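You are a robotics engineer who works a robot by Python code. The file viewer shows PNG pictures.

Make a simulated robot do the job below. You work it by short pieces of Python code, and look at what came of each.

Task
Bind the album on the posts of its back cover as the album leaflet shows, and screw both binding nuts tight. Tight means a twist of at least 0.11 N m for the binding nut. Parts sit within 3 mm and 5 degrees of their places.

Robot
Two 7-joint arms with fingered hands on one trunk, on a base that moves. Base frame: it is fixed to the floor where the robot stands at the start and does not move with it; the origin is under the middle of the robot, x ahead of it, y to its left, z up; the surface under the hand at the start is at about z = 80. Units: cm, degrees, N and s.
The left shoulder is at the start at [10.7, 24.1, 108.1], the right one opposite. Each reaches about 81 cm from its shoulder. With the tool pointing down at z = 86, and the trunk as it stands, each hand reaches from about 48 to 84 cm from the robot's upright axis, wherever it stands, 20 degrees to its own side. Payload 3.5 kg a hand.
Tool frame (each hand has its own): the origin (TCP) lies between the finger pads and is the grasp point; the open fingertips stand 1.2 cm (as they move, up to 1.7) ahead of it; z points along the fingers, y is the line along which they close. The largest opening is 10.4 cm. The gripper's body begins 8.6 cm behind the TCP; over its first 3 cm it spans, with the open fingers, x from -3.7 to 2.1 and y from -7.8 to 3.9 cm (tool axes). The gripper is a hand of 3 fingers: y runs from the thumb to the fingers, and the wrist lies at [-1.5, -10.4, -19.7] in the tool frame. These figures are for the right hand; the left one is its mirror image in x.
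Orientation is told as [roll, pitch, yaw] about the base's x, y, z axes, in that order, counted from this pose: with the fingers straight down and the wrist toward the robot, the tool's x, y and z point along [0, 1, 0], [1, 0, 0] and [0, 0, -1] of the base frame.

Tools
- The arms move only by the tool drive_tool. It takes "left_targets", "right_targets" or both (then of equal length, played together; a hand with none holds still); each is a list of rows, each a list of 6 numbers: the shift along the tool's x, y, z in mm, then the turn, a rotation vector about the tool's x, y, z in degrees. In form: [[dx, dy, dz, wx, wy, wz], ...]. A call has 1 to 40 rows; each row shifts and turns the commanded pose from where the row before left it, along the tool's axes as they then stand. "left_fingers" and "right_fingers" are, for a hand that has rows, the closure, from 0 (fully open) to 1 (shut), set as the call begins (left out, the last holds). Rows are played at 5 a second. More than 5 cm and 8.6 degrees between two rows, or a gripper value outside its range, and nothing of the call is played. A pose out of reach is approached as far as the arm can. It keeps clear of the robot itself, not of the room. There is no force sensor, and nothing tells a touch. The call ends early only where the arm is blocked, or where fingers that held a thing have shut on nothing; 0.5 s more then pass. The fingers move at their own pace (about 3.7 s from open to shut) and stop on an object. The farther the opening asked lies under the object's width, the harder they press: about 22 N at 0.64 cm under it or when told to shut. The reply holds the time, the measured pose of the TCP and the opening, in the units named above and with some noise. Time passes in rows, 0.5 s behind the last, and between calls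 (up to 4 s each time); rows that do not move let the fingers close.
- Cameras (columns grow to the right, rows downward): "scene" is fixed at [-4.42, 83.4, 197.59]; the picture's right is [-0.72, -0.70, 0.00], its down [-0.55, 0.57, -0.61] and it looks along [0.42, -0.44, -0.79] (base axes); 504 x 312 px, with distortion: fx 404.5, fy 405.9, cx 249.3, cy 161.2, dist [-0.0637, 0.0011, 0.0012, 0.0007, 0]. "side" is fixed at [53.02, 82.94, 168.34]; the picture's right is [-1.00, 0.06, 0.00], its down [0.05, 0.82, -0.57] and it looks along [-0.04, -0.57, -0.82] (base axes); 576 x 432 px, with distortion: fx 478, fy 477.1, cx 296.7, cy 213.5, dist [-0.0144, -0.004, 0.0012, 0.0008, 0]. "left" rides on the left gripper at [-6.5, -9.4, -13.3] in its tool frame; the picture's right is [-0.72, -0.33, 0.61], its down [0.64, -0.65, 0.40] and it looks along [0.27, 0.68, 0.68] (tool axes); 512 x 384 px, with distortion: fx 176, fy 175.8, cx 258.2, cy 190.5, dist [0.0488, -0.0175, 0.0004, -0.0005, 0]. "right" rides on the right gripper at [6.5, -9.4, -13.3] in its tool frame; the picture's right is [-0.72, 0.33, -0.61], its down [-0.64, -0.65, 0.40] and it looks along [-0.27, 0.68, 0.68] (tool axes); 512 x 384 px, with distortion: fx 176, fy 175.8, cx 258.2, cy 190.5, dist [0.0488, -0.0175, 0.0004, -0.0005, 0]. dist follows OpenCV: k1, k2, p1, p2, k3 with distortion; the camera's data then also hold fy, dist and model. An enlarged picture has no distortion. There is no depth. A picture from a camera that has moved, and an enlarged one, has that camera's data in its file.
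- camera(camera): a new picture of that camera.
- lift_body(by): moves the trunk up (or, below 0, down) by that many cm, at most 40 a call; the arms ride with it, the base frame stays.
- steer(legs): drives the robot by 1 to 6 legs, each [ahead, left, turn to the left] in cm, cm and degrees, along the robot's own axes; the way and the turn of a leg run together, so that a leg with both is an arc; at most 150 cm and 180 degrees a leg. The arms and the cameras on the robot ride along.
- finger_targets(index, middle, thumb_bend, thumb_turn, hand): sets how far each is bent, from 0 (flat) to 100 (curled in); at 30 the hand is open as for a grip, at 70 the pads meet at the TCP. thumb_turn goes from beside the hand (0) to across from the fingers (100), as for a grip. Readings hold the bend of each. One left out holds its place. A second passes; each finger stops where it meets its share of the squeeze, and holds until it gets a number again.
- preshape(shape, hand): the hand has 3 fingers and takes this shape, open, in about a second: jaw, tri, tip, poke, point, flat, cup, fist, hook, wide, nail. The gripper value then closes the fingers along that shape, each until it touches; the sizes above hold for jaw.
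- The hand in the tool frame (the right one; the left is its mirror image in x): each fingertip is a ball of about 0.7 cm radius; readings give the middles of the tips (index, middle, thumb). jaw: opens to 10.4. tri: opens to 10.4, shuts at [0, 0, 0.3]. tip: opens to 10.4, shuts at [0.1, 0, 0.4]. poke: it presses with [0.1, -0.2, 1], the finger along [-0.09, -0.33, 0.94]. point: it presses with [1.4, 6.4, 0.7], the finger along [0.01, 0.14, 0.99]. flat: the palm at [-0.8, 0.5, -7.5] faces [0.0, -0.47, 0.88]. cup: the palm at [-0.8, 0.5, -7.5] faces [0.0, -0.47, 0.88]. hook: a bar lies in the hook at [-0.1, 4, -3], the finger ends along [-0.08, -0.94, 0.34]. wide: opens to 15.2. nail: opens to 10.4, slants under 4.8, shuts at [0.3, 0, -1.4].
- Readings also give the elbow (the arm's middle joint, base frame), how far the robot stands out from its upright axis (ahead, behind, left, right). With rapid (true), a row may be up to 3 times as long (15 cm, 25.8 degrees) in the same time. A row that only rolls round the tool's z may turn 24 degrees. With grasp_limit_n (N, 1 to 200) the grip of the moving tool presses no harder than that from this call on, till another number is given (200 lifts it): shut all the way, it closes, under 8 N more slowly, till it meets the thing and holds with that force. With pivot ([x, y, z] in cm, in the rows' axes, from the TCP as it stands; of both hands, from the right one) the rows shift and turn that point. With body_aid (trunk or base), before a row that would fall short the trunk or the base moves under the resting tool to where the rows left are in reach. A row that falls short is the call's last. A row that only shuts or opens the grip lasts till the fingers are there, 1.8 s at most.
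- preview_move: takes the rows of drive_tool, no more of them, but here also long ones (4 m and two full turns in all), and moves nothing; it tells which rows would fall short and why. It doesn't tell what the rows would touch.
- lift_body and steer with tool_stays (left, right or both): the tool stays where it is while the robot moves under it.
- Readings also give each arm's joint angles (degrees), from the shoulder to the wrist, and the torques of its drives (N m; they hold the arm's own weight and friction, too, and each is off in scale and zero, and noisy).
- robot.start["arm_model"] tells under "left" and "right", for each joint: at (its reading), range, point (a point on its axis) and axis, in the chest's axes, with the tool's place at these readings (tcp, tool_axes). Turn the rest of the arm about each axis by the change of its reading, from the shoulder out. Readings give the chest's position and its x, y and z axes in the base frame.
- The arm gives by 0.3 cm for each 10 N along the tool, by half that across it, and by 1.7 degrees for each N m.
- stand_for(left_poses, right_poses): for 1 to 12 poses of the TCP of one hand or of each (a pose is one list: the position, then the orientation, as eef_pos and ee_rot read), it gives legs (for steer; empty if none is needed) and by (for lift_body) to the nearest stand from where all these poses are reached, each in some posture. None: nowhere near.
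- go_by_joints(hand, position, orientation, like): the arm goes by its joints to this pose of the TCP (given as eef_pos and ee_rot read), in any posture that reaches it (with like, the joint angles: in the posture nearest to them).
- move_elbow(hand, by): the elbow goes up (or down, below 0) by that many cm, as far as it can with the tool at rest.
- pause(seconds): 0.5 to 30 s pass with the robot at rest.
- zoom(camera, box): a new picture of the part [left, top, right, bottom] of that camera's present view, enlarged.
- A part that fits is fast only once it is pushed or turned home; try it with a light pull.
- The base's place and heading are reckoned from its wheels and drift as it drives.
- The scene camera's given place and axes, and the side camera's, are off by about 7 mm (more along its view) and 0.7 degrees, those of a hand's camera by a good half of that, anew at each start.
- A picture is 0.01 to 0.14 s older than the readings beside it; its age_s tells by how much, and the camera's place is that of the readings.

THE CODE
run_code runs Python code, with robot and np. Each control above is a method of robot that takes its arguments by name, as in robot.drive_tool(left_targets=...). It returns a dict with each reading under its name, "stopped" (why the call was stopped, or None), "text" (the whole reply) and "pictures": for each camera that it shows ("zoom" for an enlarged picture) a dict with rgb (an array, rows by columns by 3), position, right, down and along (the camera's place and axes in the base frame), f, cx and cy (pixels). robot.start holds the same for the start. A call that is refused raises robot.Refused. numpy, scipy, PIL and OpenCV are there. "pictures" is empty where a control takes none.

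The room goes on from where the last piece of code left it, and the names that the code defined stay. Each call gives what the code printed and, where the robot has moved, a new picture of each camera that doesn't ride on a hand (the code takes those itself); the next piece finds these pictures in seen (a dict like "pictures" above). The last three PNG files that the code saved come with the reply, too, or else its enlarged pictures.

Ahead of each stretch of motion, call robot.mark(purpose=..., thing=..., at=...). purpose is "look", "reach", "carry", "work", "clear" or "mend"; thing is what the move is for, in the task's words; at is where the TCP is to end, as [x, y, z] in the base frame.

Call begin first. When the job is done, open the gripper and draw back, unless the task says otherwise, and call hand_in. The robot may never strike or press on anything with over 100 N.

Request:
begin()

```text
The code runs in /workdir/runs/start0.
clock: 0.0
left_eef_pos: [31.39, 47.26, 103.32]
left_ee_rot: [-0.1, -0.1, 0.1]
left_finger_gap: 10.38
left_shape: jaw
left_bend: [30.0, 30.0, 30.0, 97.0]
left_fingertips: [[-0.55, 5.8, 0.34], [1.11, 5.81, 0.42], [0.04, -5.83, 0.26]]
left_joint angles: [-3.5, 65.7, 78.4, 128.0, 92.0, -115.2, 15.7]
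left_joint torques: [1.74, 10.36, 3.38, -0.88, -0.07, 0.54, 0.03]
left_elbow: [8.35, 52.68, 98.76]
right_eef_pos: [46.73, 7.92, 113.2]
right_ee_rot: [-0.1, 0.0, -0.1]
right_finger_gap: 10.35
right_shape: jaw
right_bend: [30.0, 30.0, 30.0, 97.0]
right_fingertips: [[0.54, 5.78, 0.32], [-1.12, 5.96, 0.36], [0.0, -5.9, 0.17]]
right_joint angles: [131.4, -3.1, -70.1, 84.6, -102.2, 109.1, -96.0]
right_joint torques: [14.96, 3.05, 3.02, -1.8, -0.44, 0.05, 0.16]
right_elbow: [37.07, -19.85, 122.74]
trunk travel left (down, up): [-18.0, 57.4]
robot x, y, heading: [-0.18, 0.34, -0.1]
stands out: [54.2, 24.0, 58.6, 29.8]
chest position: [8.73, 0.12, 108.66]
chest axes: [[0.97, 0.0, -0.2431], [0.0, 1.0, 0.0], [0.2431, 0.0, 0.97]]
at 0 s; pictures: scene, side
```

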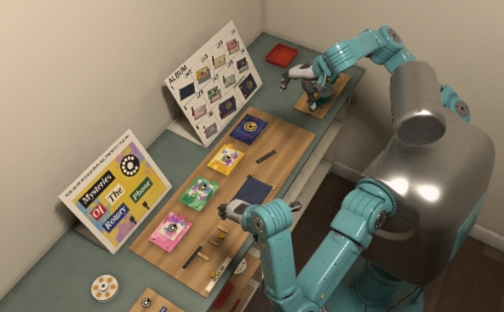

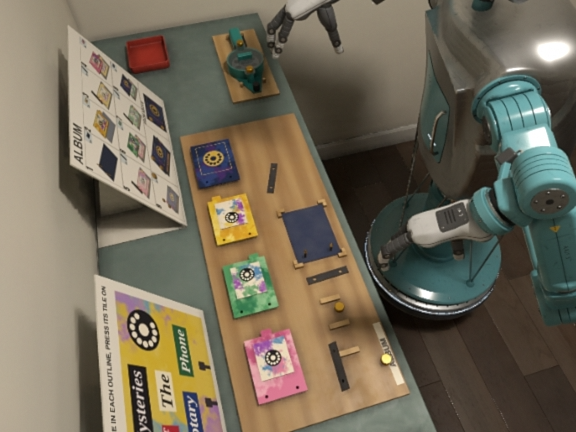

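```python
from PIL import Image
import json
def save(p,name): Image.fromarray(np.asarray(p['rgb']).astype(np.uint8)).save(name)
r=robot.zoom(camera='scene',box=[155,15,275,150]); p=r['pictures']['zoom']; print(p['rgb'].shape,{k:v for k,v in p.items() if k!='rgb'}); save(p,'a.png')
r=robot.zoom(camera='side',box=[55,20,200,235]); p=r['pictures']['zoom']; save(p,'b.png')
r=robot.zoom(camera='side',box=[170,110,420,432]); p=r['pictures']['zoom']; save(p,'c.png')
print(robot.start.keys()); print(robot.start['arm_model'])
```

```text
(313, 504, 3) {'position': array([ -4.42,  83.4 , 197.59]), 'right': array([-0.7175, -0.6966,  0.    ]), 'down': array([-0.5534,  0.57  , -0.6073]), 'along': array([ 0.423 , -0.4358, -0.7944]), 'f': 925.8, 'cx': 331.6, 'cy': 337.9, 'age_s': 0.043}
dict_keys(['stopped', 'text', 'clock', 'left_eef_pos', 'left_ee_rot', 'left_finger_gap', 'left_shape', 'left_bend', 'left_fingertips', 'left_joint angles', 'left_joint torques', 'left_elbow', 'right_eef_pos', 'right_ee_rot', 'right_finger_gap', 'right_shape', 'right_bend', 'right_fingertips', 'right_joint angles', 'right_joint torques', 'right_elbow', 'trunk travel left (down, up)', 'robot x, y, heading', 'stands out', 'chest position', 'chest axes', 'pictures', 'arm_model'])
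{'left': {'at': [-3.49, 65.72, 78.37, 128.0, 91.95, -115.17, 15.66], 'range': [[-66.0, 170.0], [-23.0, 147.0], [-147.0, 147.0], [2.0, 144.0], [-164.0, 164.0], [-115.0, 115.0], [-172.0, 172.0]], 'point': [[2.0, 17.35, 0.0], [2.0, 24.05, 0.0], [1.77, 32.3, -3.71], [1.98, 52.7, -9.86], [4.31, 53.31, -0.81], [8.41, 48.69, 17.09], [12.69, 48.69, 13.63]], 'axis': [[0.0, -1.0, 0.0], [0.9981, 0.0, -0.0609], [0.025, -0.9115, 0.4105], [0.9665, -0.0829, -0.243], [-0.2168, 0.2437, -0.9453], [-0.1704, -0.9629, -0.2092], [-0.7778, 0.0011, 0.6285]], 'slides': [False, False, False, False, False, False, False], 'tcp': [23.33, 47.16, 0.49], 'tool_axes': [[0.0008, 1.0, -0.0007], [0.97, -0.0006, 0.2429], [0.2429, -0.0009, -0.97]]}, 'right': {'at': [131.41, -3.13, -70.13, 84.62, -102.16, 109.06, -95.97], 'range': [[-66.0, 170.0], [-23.0, 147.0], [-147.0, 147.0], [2.0, 144.0], [-164.0, 164.0], [-115.0, 115.0], [-172.0, 172.0]], 'point': [[2.0, -17.35, 0.0], [2.0, -24.05, 0.0], [8.78, -23.56, 5.98], [23.83, -19.71, 20.55], [24.33, -11.43, 24.89], [20.7, 6.37, 30.23], [24.98, 6.37, 26.77]], 'axis': [[0.0, -1.0, 0.0], [0.6614, 0.0, -0.75], [0.7489, 0.0546, 0.6604], [-0.6081, -0.3394, 0.7176], [-0.192, 0.94, 0.2819], [-0.625, 0.1043, -0.7736], [0.7779, 0.0, -0.6284]], 'slides': [False, False, False, False, False, False, False], 'tcp': [35.62, 7.88, 13.64], 'tool_axes': [[0.0002, 1.0, 0.0002], [0.97, -0.0002, 0.243], [0.243, 0.0001, -0.97]]}}
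at 0 s; pictures: a.png, b.png, c.png
```

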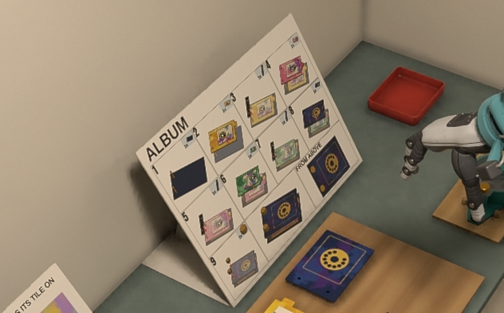

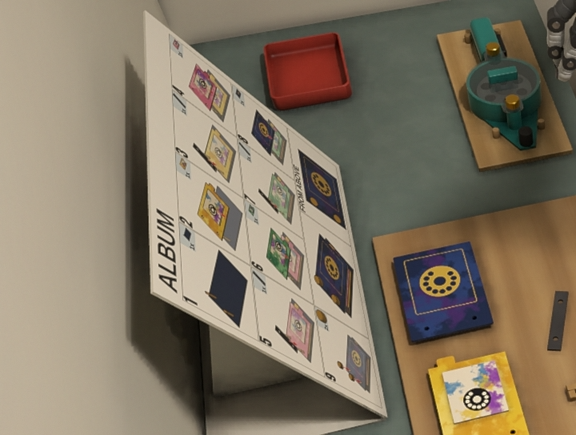

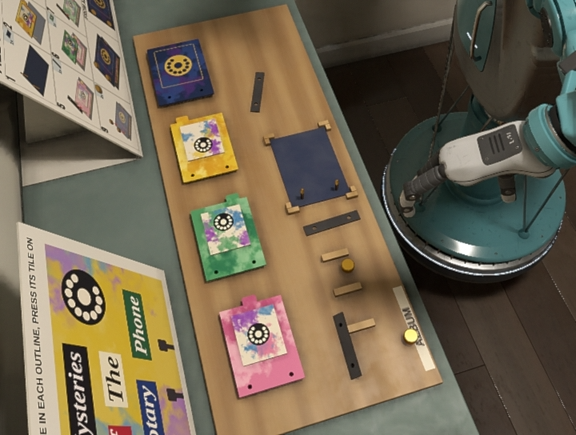

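```python
import cv2
def Z(cam,box,name=None,scale=1):
    p=robot.zoom(camera=cam,box=list(box))['pictures']['zoom']
    if name:
        im=Image.fromarray(p['rgb'].astype(np.uint8))
        if scale!=1: im=im.resize((int(im.width*scale),int(im.height*scale)),Image.LANCZOS)
        im.save(name)
    return p
z1=Z('scene',[165,55,245,105],'a.png',2)
z2=Z('scene',[185,22,265,72],'b.png',2)
z3=Z('scene',[180,90,260,140],'c.png',2)
```

```text
at 0 s; pictures: a.png, b.png, c.png
```

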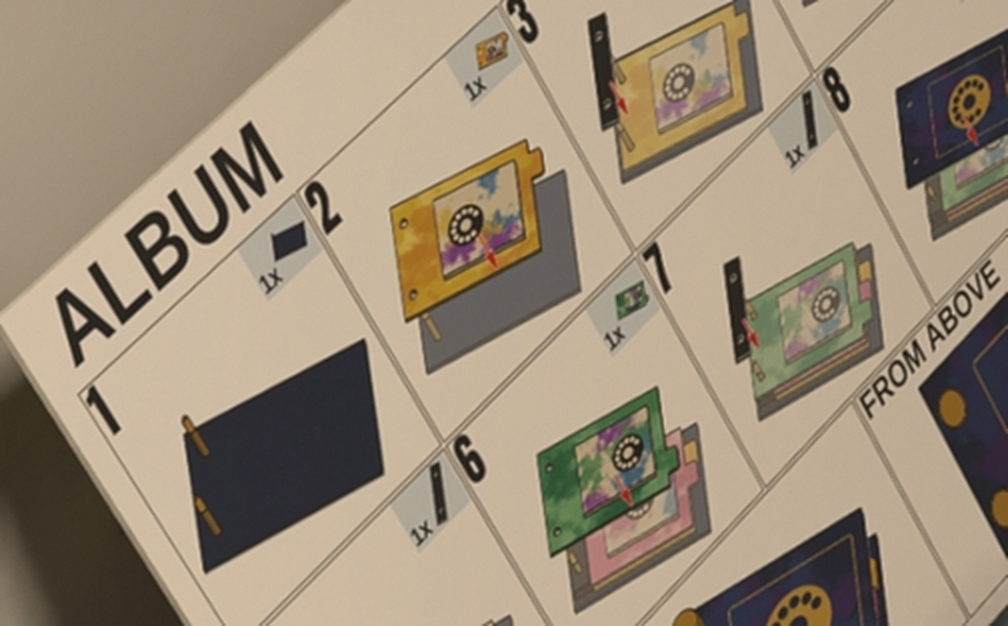

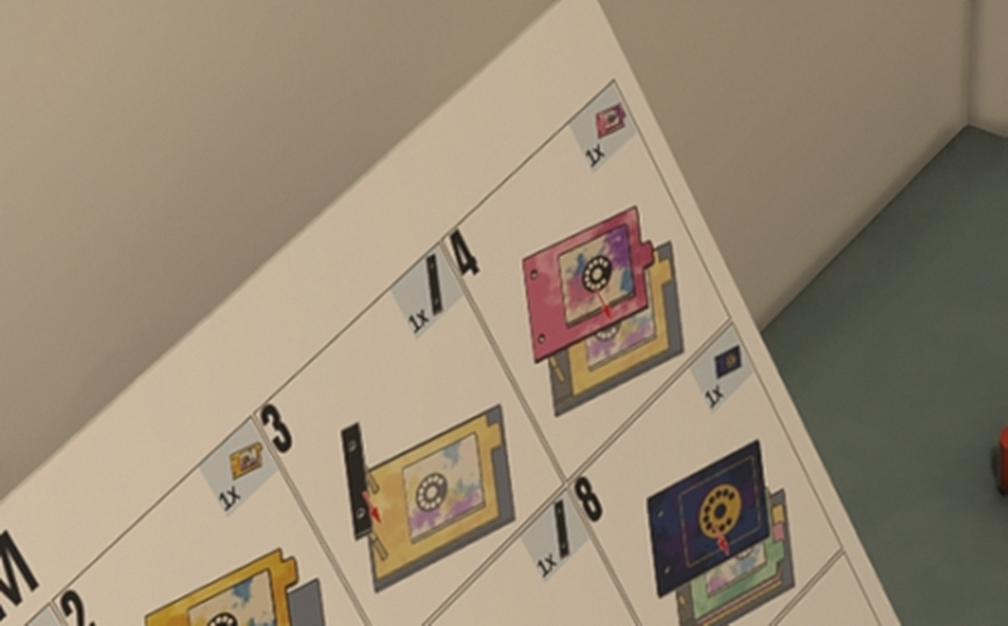

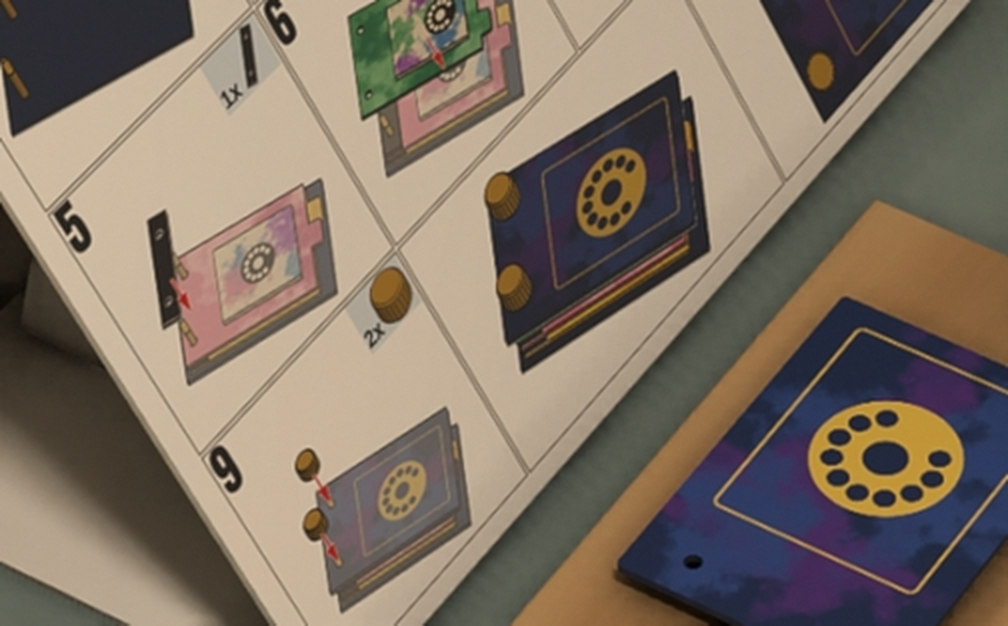

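```python
z1=Z('side',[265,190,365,290],'a.png',2)
z2=Z('side',[305,280,415,400],'b.png',2)
z3=Z('side',[180,130,290,250],'c.png',2)
```

```text
at 0 s; pictures: a.png, b.png, c.png
```

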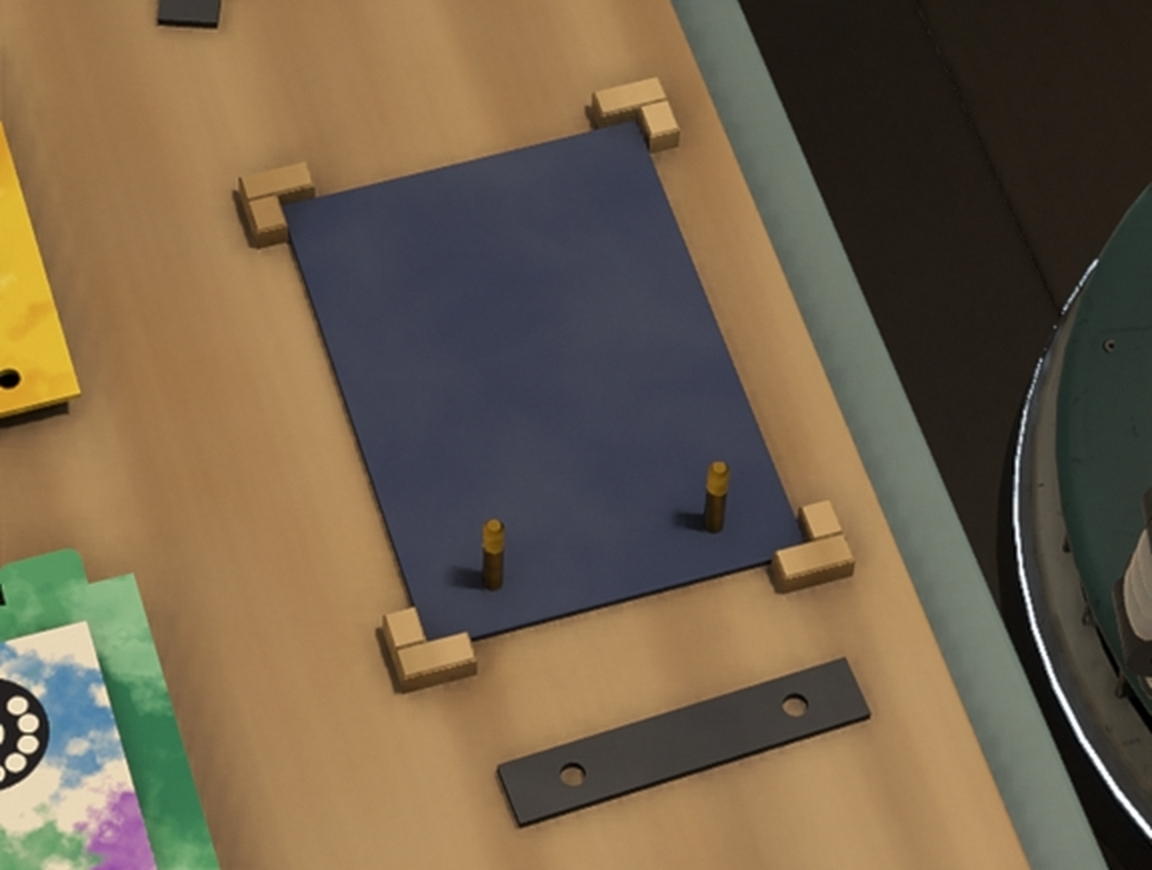

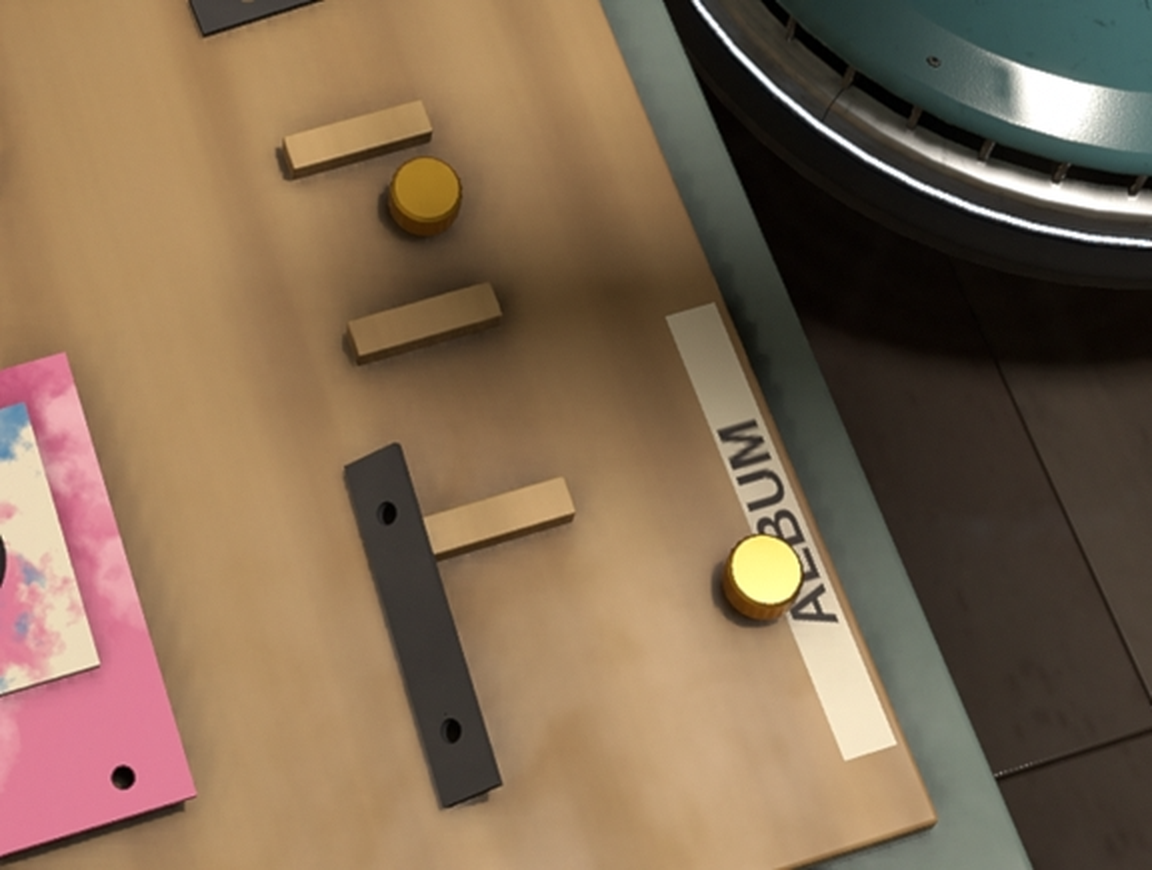

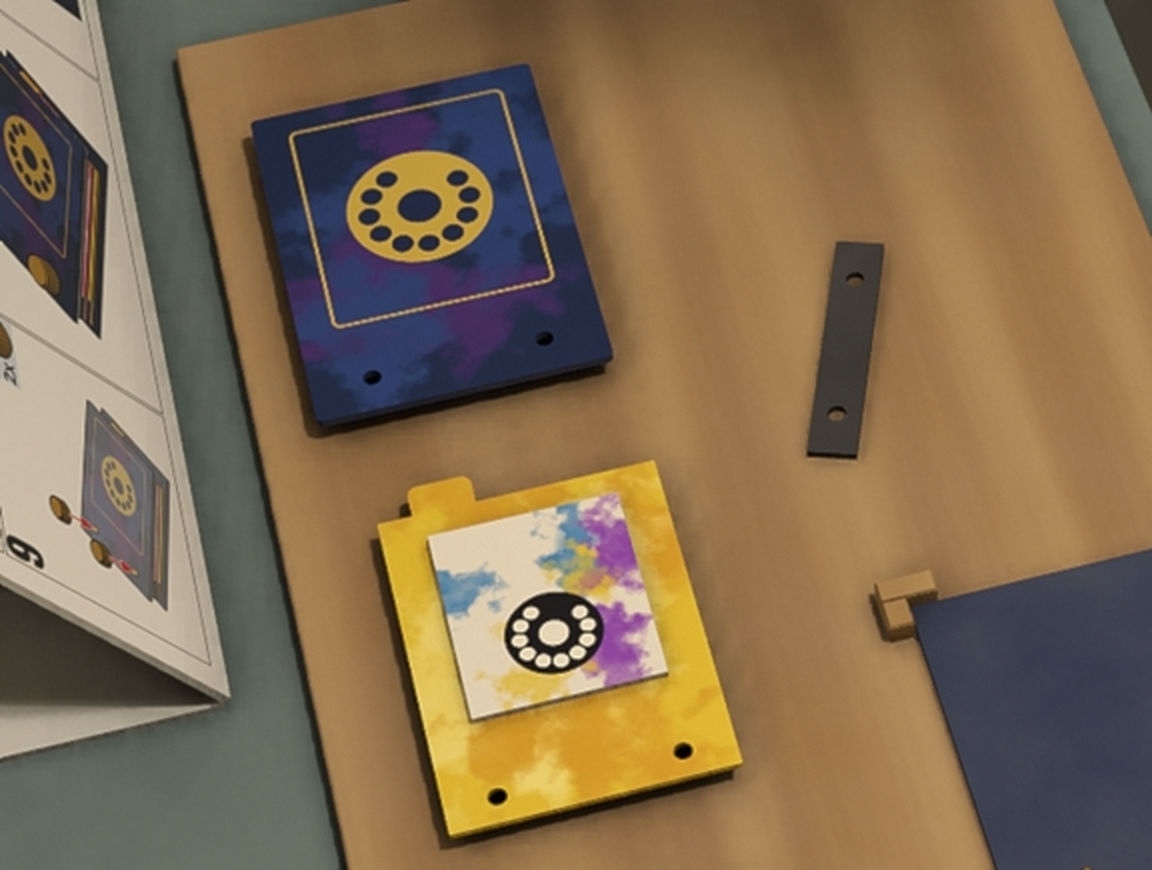

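```python
z1=Z('scene',[170,215,260,295],'a.png',2)
z2=Z('scene',[140,170,230,255],'b.png',2)
z3=Z('scene',[200,105,290,180],'c.png',2)
```

```text
at 0 s; pictures: a.png, b.png, c.png
```

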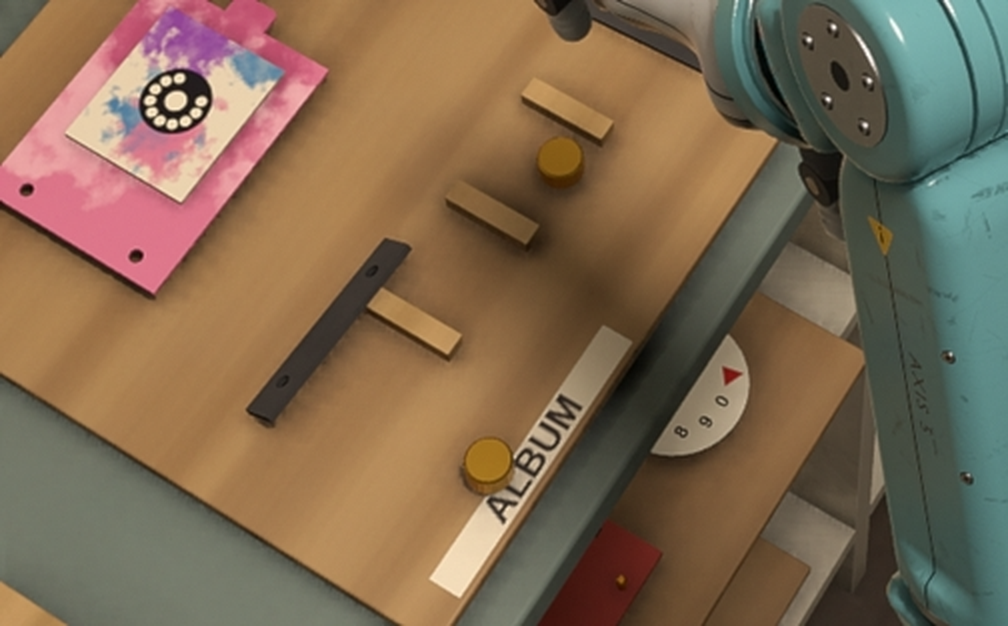

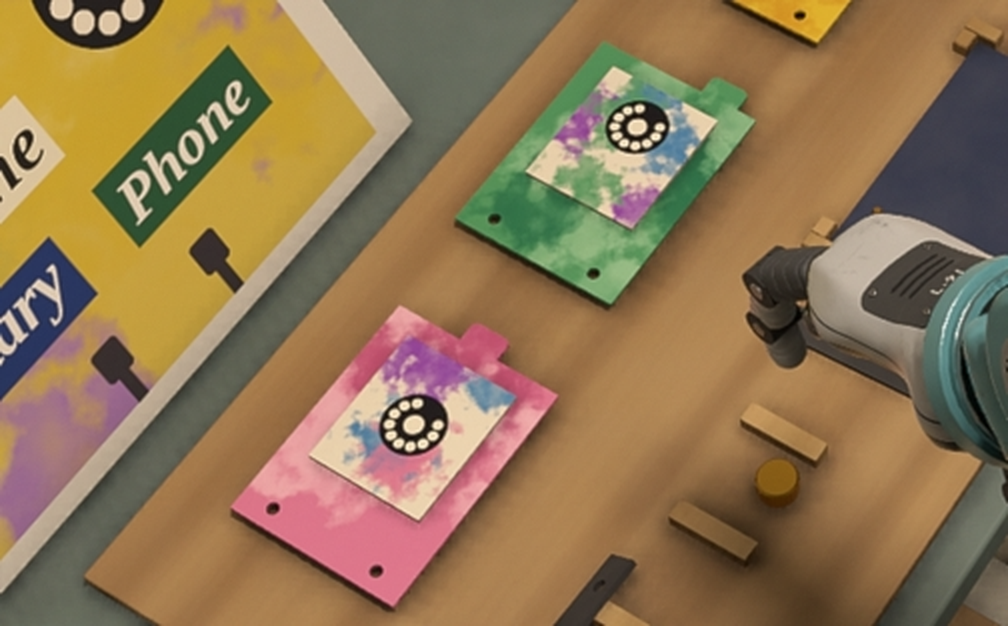

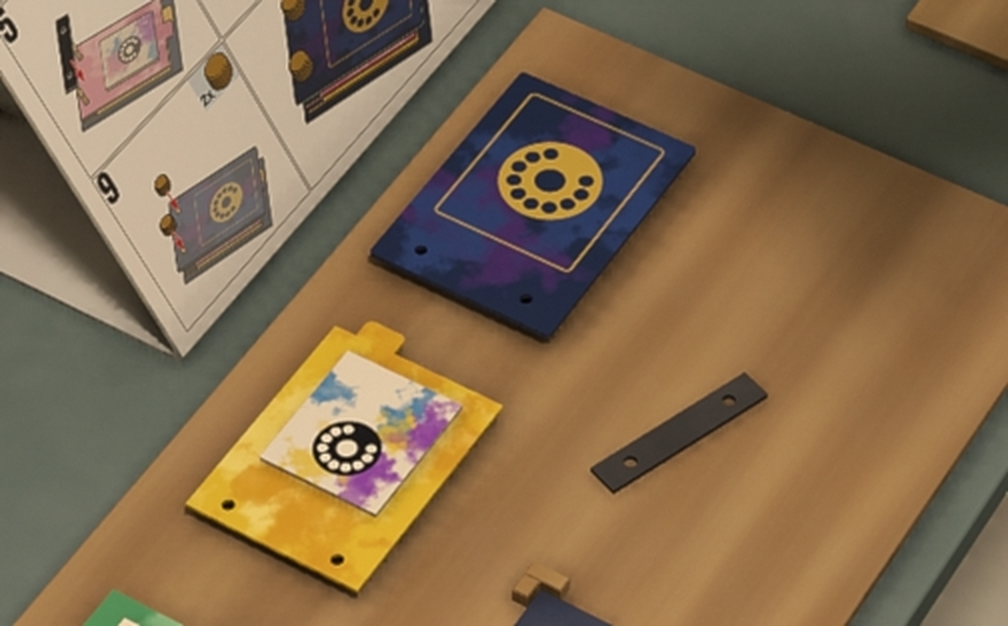

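```python
def C(cam,name=None,scale=2):
    p=robot.camera(camera=cam)['pictures'][cam]
    if name:
        im=Image.fromarray(p['rgb'].astype(np.uint8)); im=im.resize((int(im.width*scale),int(im.height*scale)),Image.LANCZOS); im.save(name)
    return p
pl=C('left','a.png'); pr=C('right','b.png'); ps=C('side','c.png')
for p in (pl,pr,ps): print({k:v for k,v in p.items() if k!='rgb'})
```

```text
{'position': array([ 22.05,  40.65, 116.66]), 'right': array([-0.3254, -0.7198, -0.6132]), 'down': array([-0.654 ,  0.6397, -0.4039]), 'along': array([ 0.6829,  0.2696, -0.6789]), 'f': 176.0, 'cx': 258.2, 'cy': 190.5, 'fy': 175.8, 'dist': array([ 0.0488, -0.0175,  0.0004, -0.0005,  0.    ]), 'model': 'radial', 'age_s': 0.035}
{'position': array([ 37.2 ,  14.39, 126.43]), 'right': array([ 0.3265, -0.7189,  0.6136]), 'down': array([-0.652 , -0.6414, -0.4044]), 'along': array([ 0.6843, -0.268 , -0.6781]), 'f': 176.0, 'cx': 258.2, 'cy': 190.5, 'fy': 175.8, 'dist': array([ 0.0488, -0.0175,  0.0004, -0.0005,  0.    ]), 'model': 'radial', 'age_s': 0.05}
{'position': array([ 53.02,  82.94, 168.34]), 'right': array([-0.9979,  0.0643,  0.    ]), 'down': array([ 0.0529,  0.8207, -0.569 ]), 'along': array([-0.0366, -0.5678, -0.8224]), 'f': 478.0, 'cx': 296.7, 'cy': 213.5, 'fy': 477.1, 'dist': array([-0.0144, -0.004 ,  0.0012,  0.0008,  0.    ]), 'model': 'radial', 'age_s': 0.055}
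at 0 s; pictures: a.png, b.png, c.png
```

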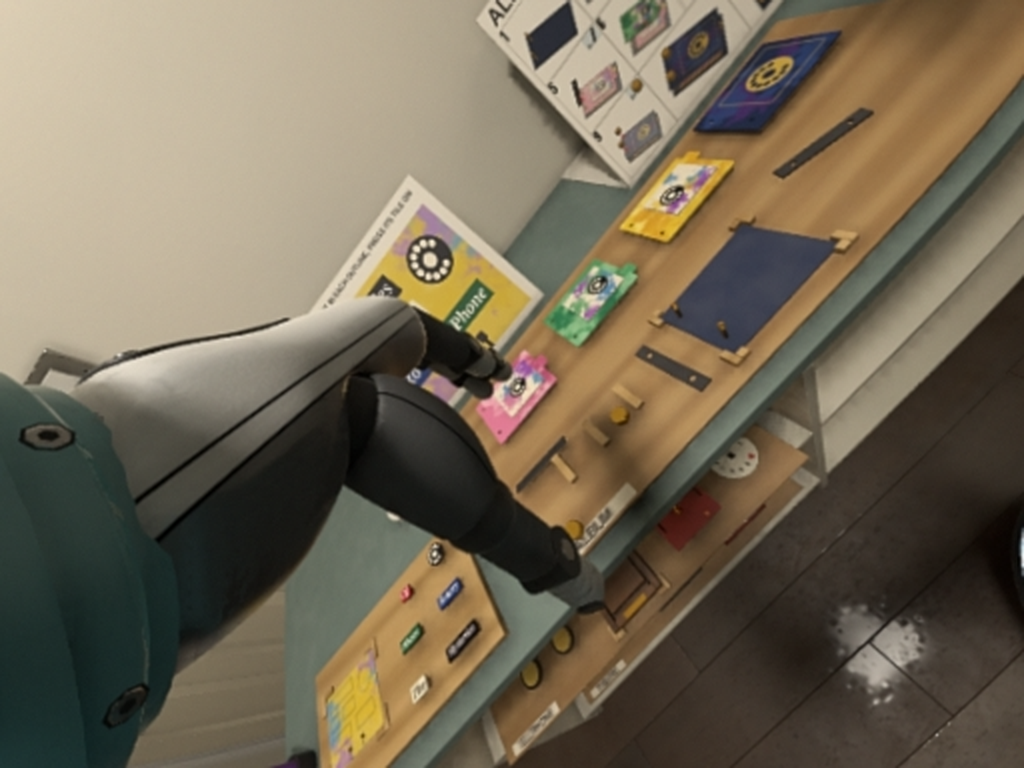

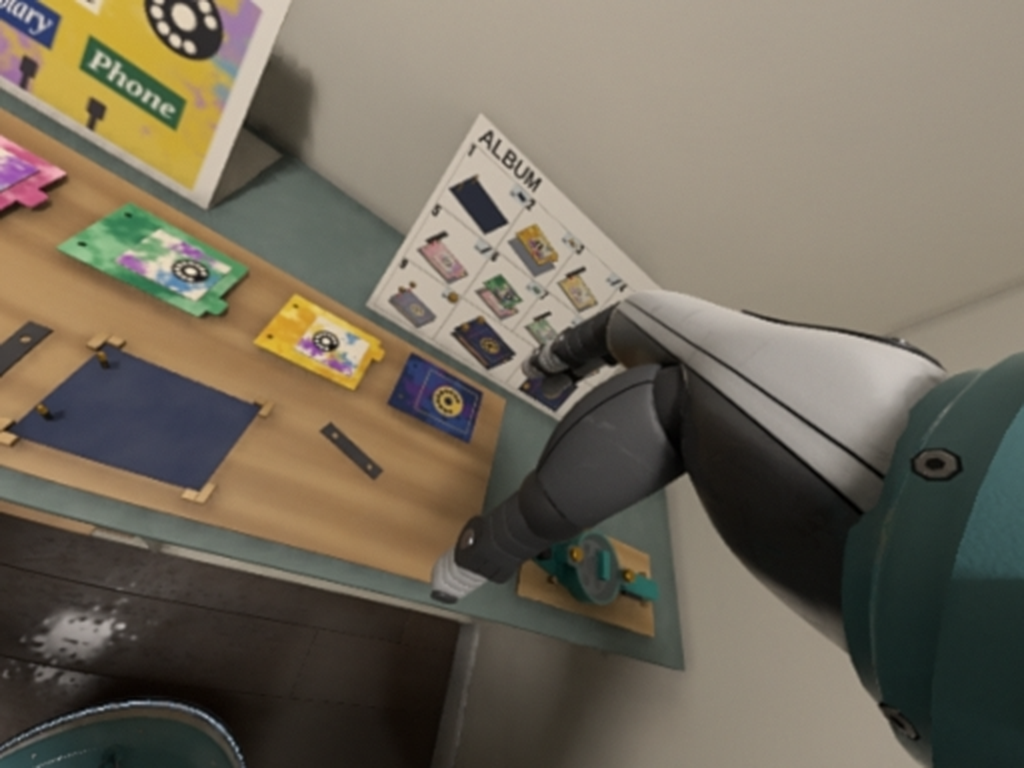

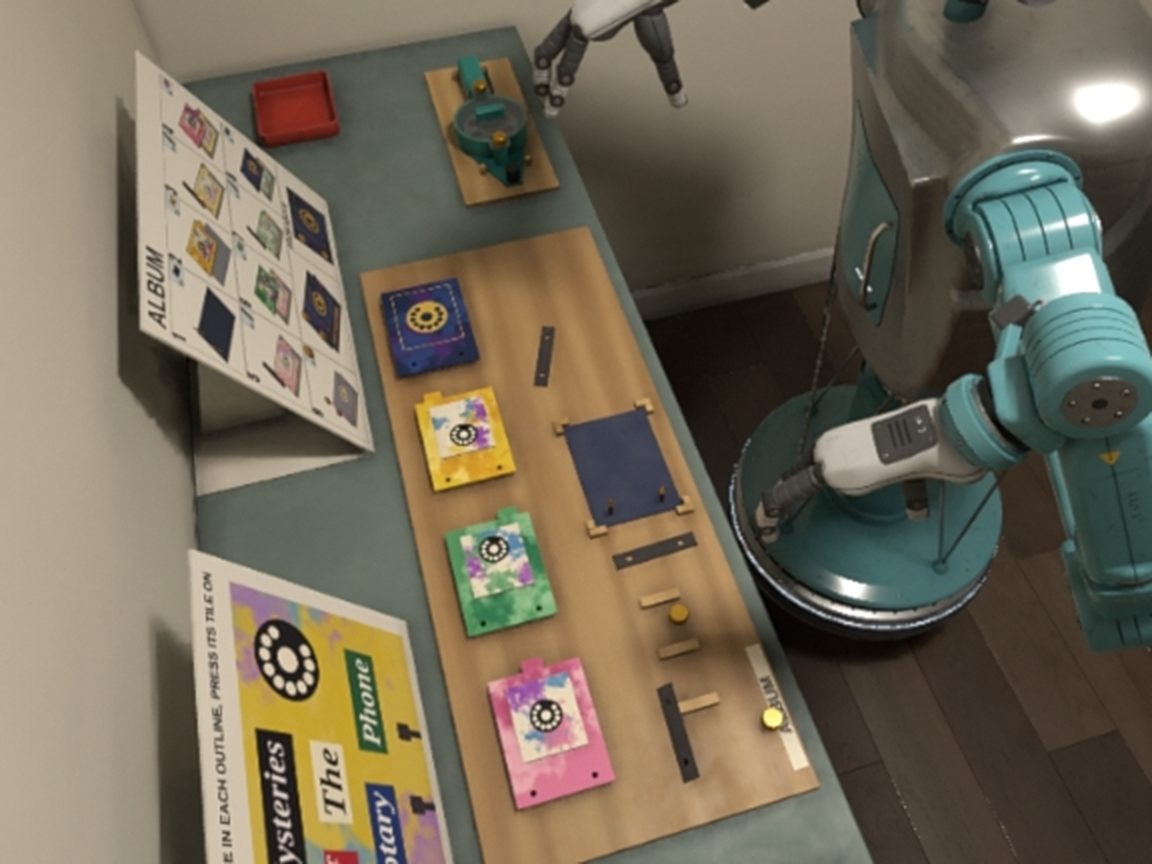

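```python
from scipy.spatial.transform import Rotation as Rot
from scipy.optimize import least_squares
np.set_printoptions(precision=3,suppress=True,linewidth=160)
def camR(p):
    M=np.array([p['right'],p['down'],p['along']],float).T
    u,s,vt=np.linalg.svd(M); return u@vt
def nrm(p,uv):
    uv=np.atleast_2d(np.array(uv,float))
    K=np.array([[p['f'],0,p['cx']],[0,p.get('fy',p['f']),p['cy']],[0,0,1]])
    if 'dist' in p: return cv2.undistortPoints(uv[:,None,:],K,np.array(p['dist'],float))[:,0]
    return (uv-[p['cx'],p['cy']])/p['f']
def ray(p,uv):
    n=nrm(p,uv)[0]; d=camR(p)@np.array([n[0],n[1],1]); return np.array(p['position'],float),d/np.linalg.norm(d)
def onz(p,uv,z):
    o,d=ray(p,uv); return o+d*(z-o[2])/d[2]
def proj(p,X):
    X=np.atleast_2d(np.array(X,float)); c=(X-p['position'])@camR(p)
    K=np.array([[p['f'],0,p['cx']],[0,p.get('fy',p['f']),p['cy']],[0,0,1]])
    return cv2.projectPoints(c,np.zeros(3),np.zeros(3),K,np.array(p.get('dist',np.zeros(5)),float))[0][:,0]
def tri(rays):
    A=np.zeros((3,3));b=np.zeros(3)
    for o,d in rays:
        M=np.eye(3)-np.outer(d,d);A+=M;b+=M@o
    X=np.linalg.solve(A,b); return X,[round(float(np.linalg.norm(np.cross(X-o,d))),2) for o,d in rays]
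psc=C('scene')
for n,s,l,r in [('post far top',(611,500),(675,304),(100,352)),('post near top',(662,487),(721,322),(39,407)),('sp right h',(548,335),(859,118),(371,467)),('yellow corner',(515,471),(668,240),(255,343))]:
    print(n,tri([ray(ps,np.array(s)/2),ray(pl,np.array(l)/2),ray(pr,np.array(r)/2)]))
for n,s in dict(cover=(428,325),yellow=(465,440),green=(500,572),pink=(550,730),sp1=(545,357),sp2=(655,551),sp3=(678,732),nut1=(679,613),nut2=(772,718),back=(622,468),b1=(360,272),b2=(588,227),b3=(819,788)).items():
    print(n,onz(ps,np.array(s)/2,81))
```

```text
post far top (array([48.295, 33.505, 83.585]), [0.28, 0.25, 0.46])
post near top (array([42.879, 32.227, 83.533]), [0.26, 0.14, 0.27])
sp right h (array([53.92 ,  8.587, 80.961]), [0.36, 0.47, 0.65])
yellow corner (array([58.229, 27.809, 81.53 ]), [0.45, 0.19, 0.38])
cover [68.004  6.457 81.   ]
yellow [63.356 23.466 81.   ]
green [59.65  39.755 81.   ]
pink [55.252 55.949 81.   ]
sp1 [54.147 12.308 81.   ]
sp2 [43.86  38.404 81.   ]
sp3 [43.63  56.876 81.   ]
nut1 [42.201 45.309 81.   ]
nut2 [34.871 56.158 81.   ]
back [46.402 28.213 81.   ]
b1 [76.839 -2.904 81.   ]
b2 [47.8   -9.055 81.   ]
b3 [31.787 62.594 81.   ]
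at 0 s; pictures: none, as the robot has not moved
```

```python
SZ={'scene':(504,312),'side':(576,432),'left':(512,384),'right':(512,384)}
def zoom_at(cam,X,half,full=None,minmag=None,n=1,maxmag=6):
    if full is None: full=C(cam)
    X=np.array(X,float)
    hx,hy=(half,half) if np.isscalar(half) else half
    pts=proj(full,[X+[a*hx,b*hy,0] for a in(-1,1) for b in(-1,1)])
    W,H=SZ[cam]; lo=pts.min(0);hi=pts.max(0);c=(lo+hi)/2
    w=max(hi[0]-lo[0],(hi[1]-lo[1])*W/H,W/maxmag); w=min(w,W); h=w*H/W
    l=np.clip(c[0]-w/2,0,W-w);t=np.clip(c[1]-h/2,0,H-h)
    box=[int(round(l)),int(round(t)),int(round(l+w)),int(round(t+h))]
    p=Z(cam,box)
    if n>1:
        acc=p['rgb'].astype(float)
        for i in range(n-1): acc+=Z(cam,box)['rgb']
        p=dict(p); p['rgb']=(acc/n+.5).astype(np.uint8)
    p['cam']=cam
    return p
def rect(p,X,half,res=0.02):
    # top view: up = +x, left = +y
    hx,hy=(half,half) if np.isscalar(half) else half
    nx=int(round(hx/res));ny=int(round(hy/res))
    r,c=np.mgrid[-nx:nx+1,-ny:ny+1]
    P=np.stack([X[0]-r*res,X[1]-c*res,np.full(r.shape,X[2])],-1).reshape(-1,3)
    cc=(P-p['position'])@camR(p)
    uv=(cc[:,:2]/cc[:,2:]*p['f']+[p['cx'],p['cy']]).reshape(r.shape+(2,)).astype(np.float32)
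    return cv2.remap(p['rgb'].astype(np.uint8),uv[...,0],uv[...,1],cv2.INTER_CUBIC)
parts=dict(cover=([68,7,81.5],7.5),yellow=([63.3,23.7,81.5],7),green=([59.6,40,81.5],7),pink=([55.2,56,81.5],7),sp1=([54.1,12.3,81],6),sp2=([43.9,38.4,81],6),sp3=([43.6,56.9,81],6),nut1=([42.2,45.3,81],5),nut2=([34.9,56.2,81],5),back=([46.4,28.2,81],8),posts=([45.5,33,82],5))
fulls=dict(scene=psc,side=ps,left=pl,right=pr)
Z0={}
for n,(X,h) in parts.items():
    for cam in fulls:
        uv=proj(fulls[cam],X)[0]
        if -20<uv[0]<SZ[cam][0]+20 and -20<uv[1]<SZ[cam][1]+20:
            Z0[n,cam]=zoom_at(cam,X,h,fulls[cam],n=2)
def sheet(names,fn,res=0.05,h=8):
    rows=[]
    for n in names:
        row=[]
        for cam in fulls:
            k=2*int(round(h/res))+1
            row.append(rect(Z0[n,cam],parts[n][0],h,res) if (n,cam) in Z0 else np.zeros((k,k,3),np.uint8))
        rows.append(np.hstack(row))
    Image.fromarray(np.vstack(rows)).save(fn)
sheet(['cover','yellow','green','pink'],'a.png'); sheet(['sp1','sp2','sp3','back'],'b.png'); sheet(['nut1','nut2','posts'],'c.png',res=0.03,h=5)
```

```text
at 0 s; pictures: a.png, b.png, c.png
```

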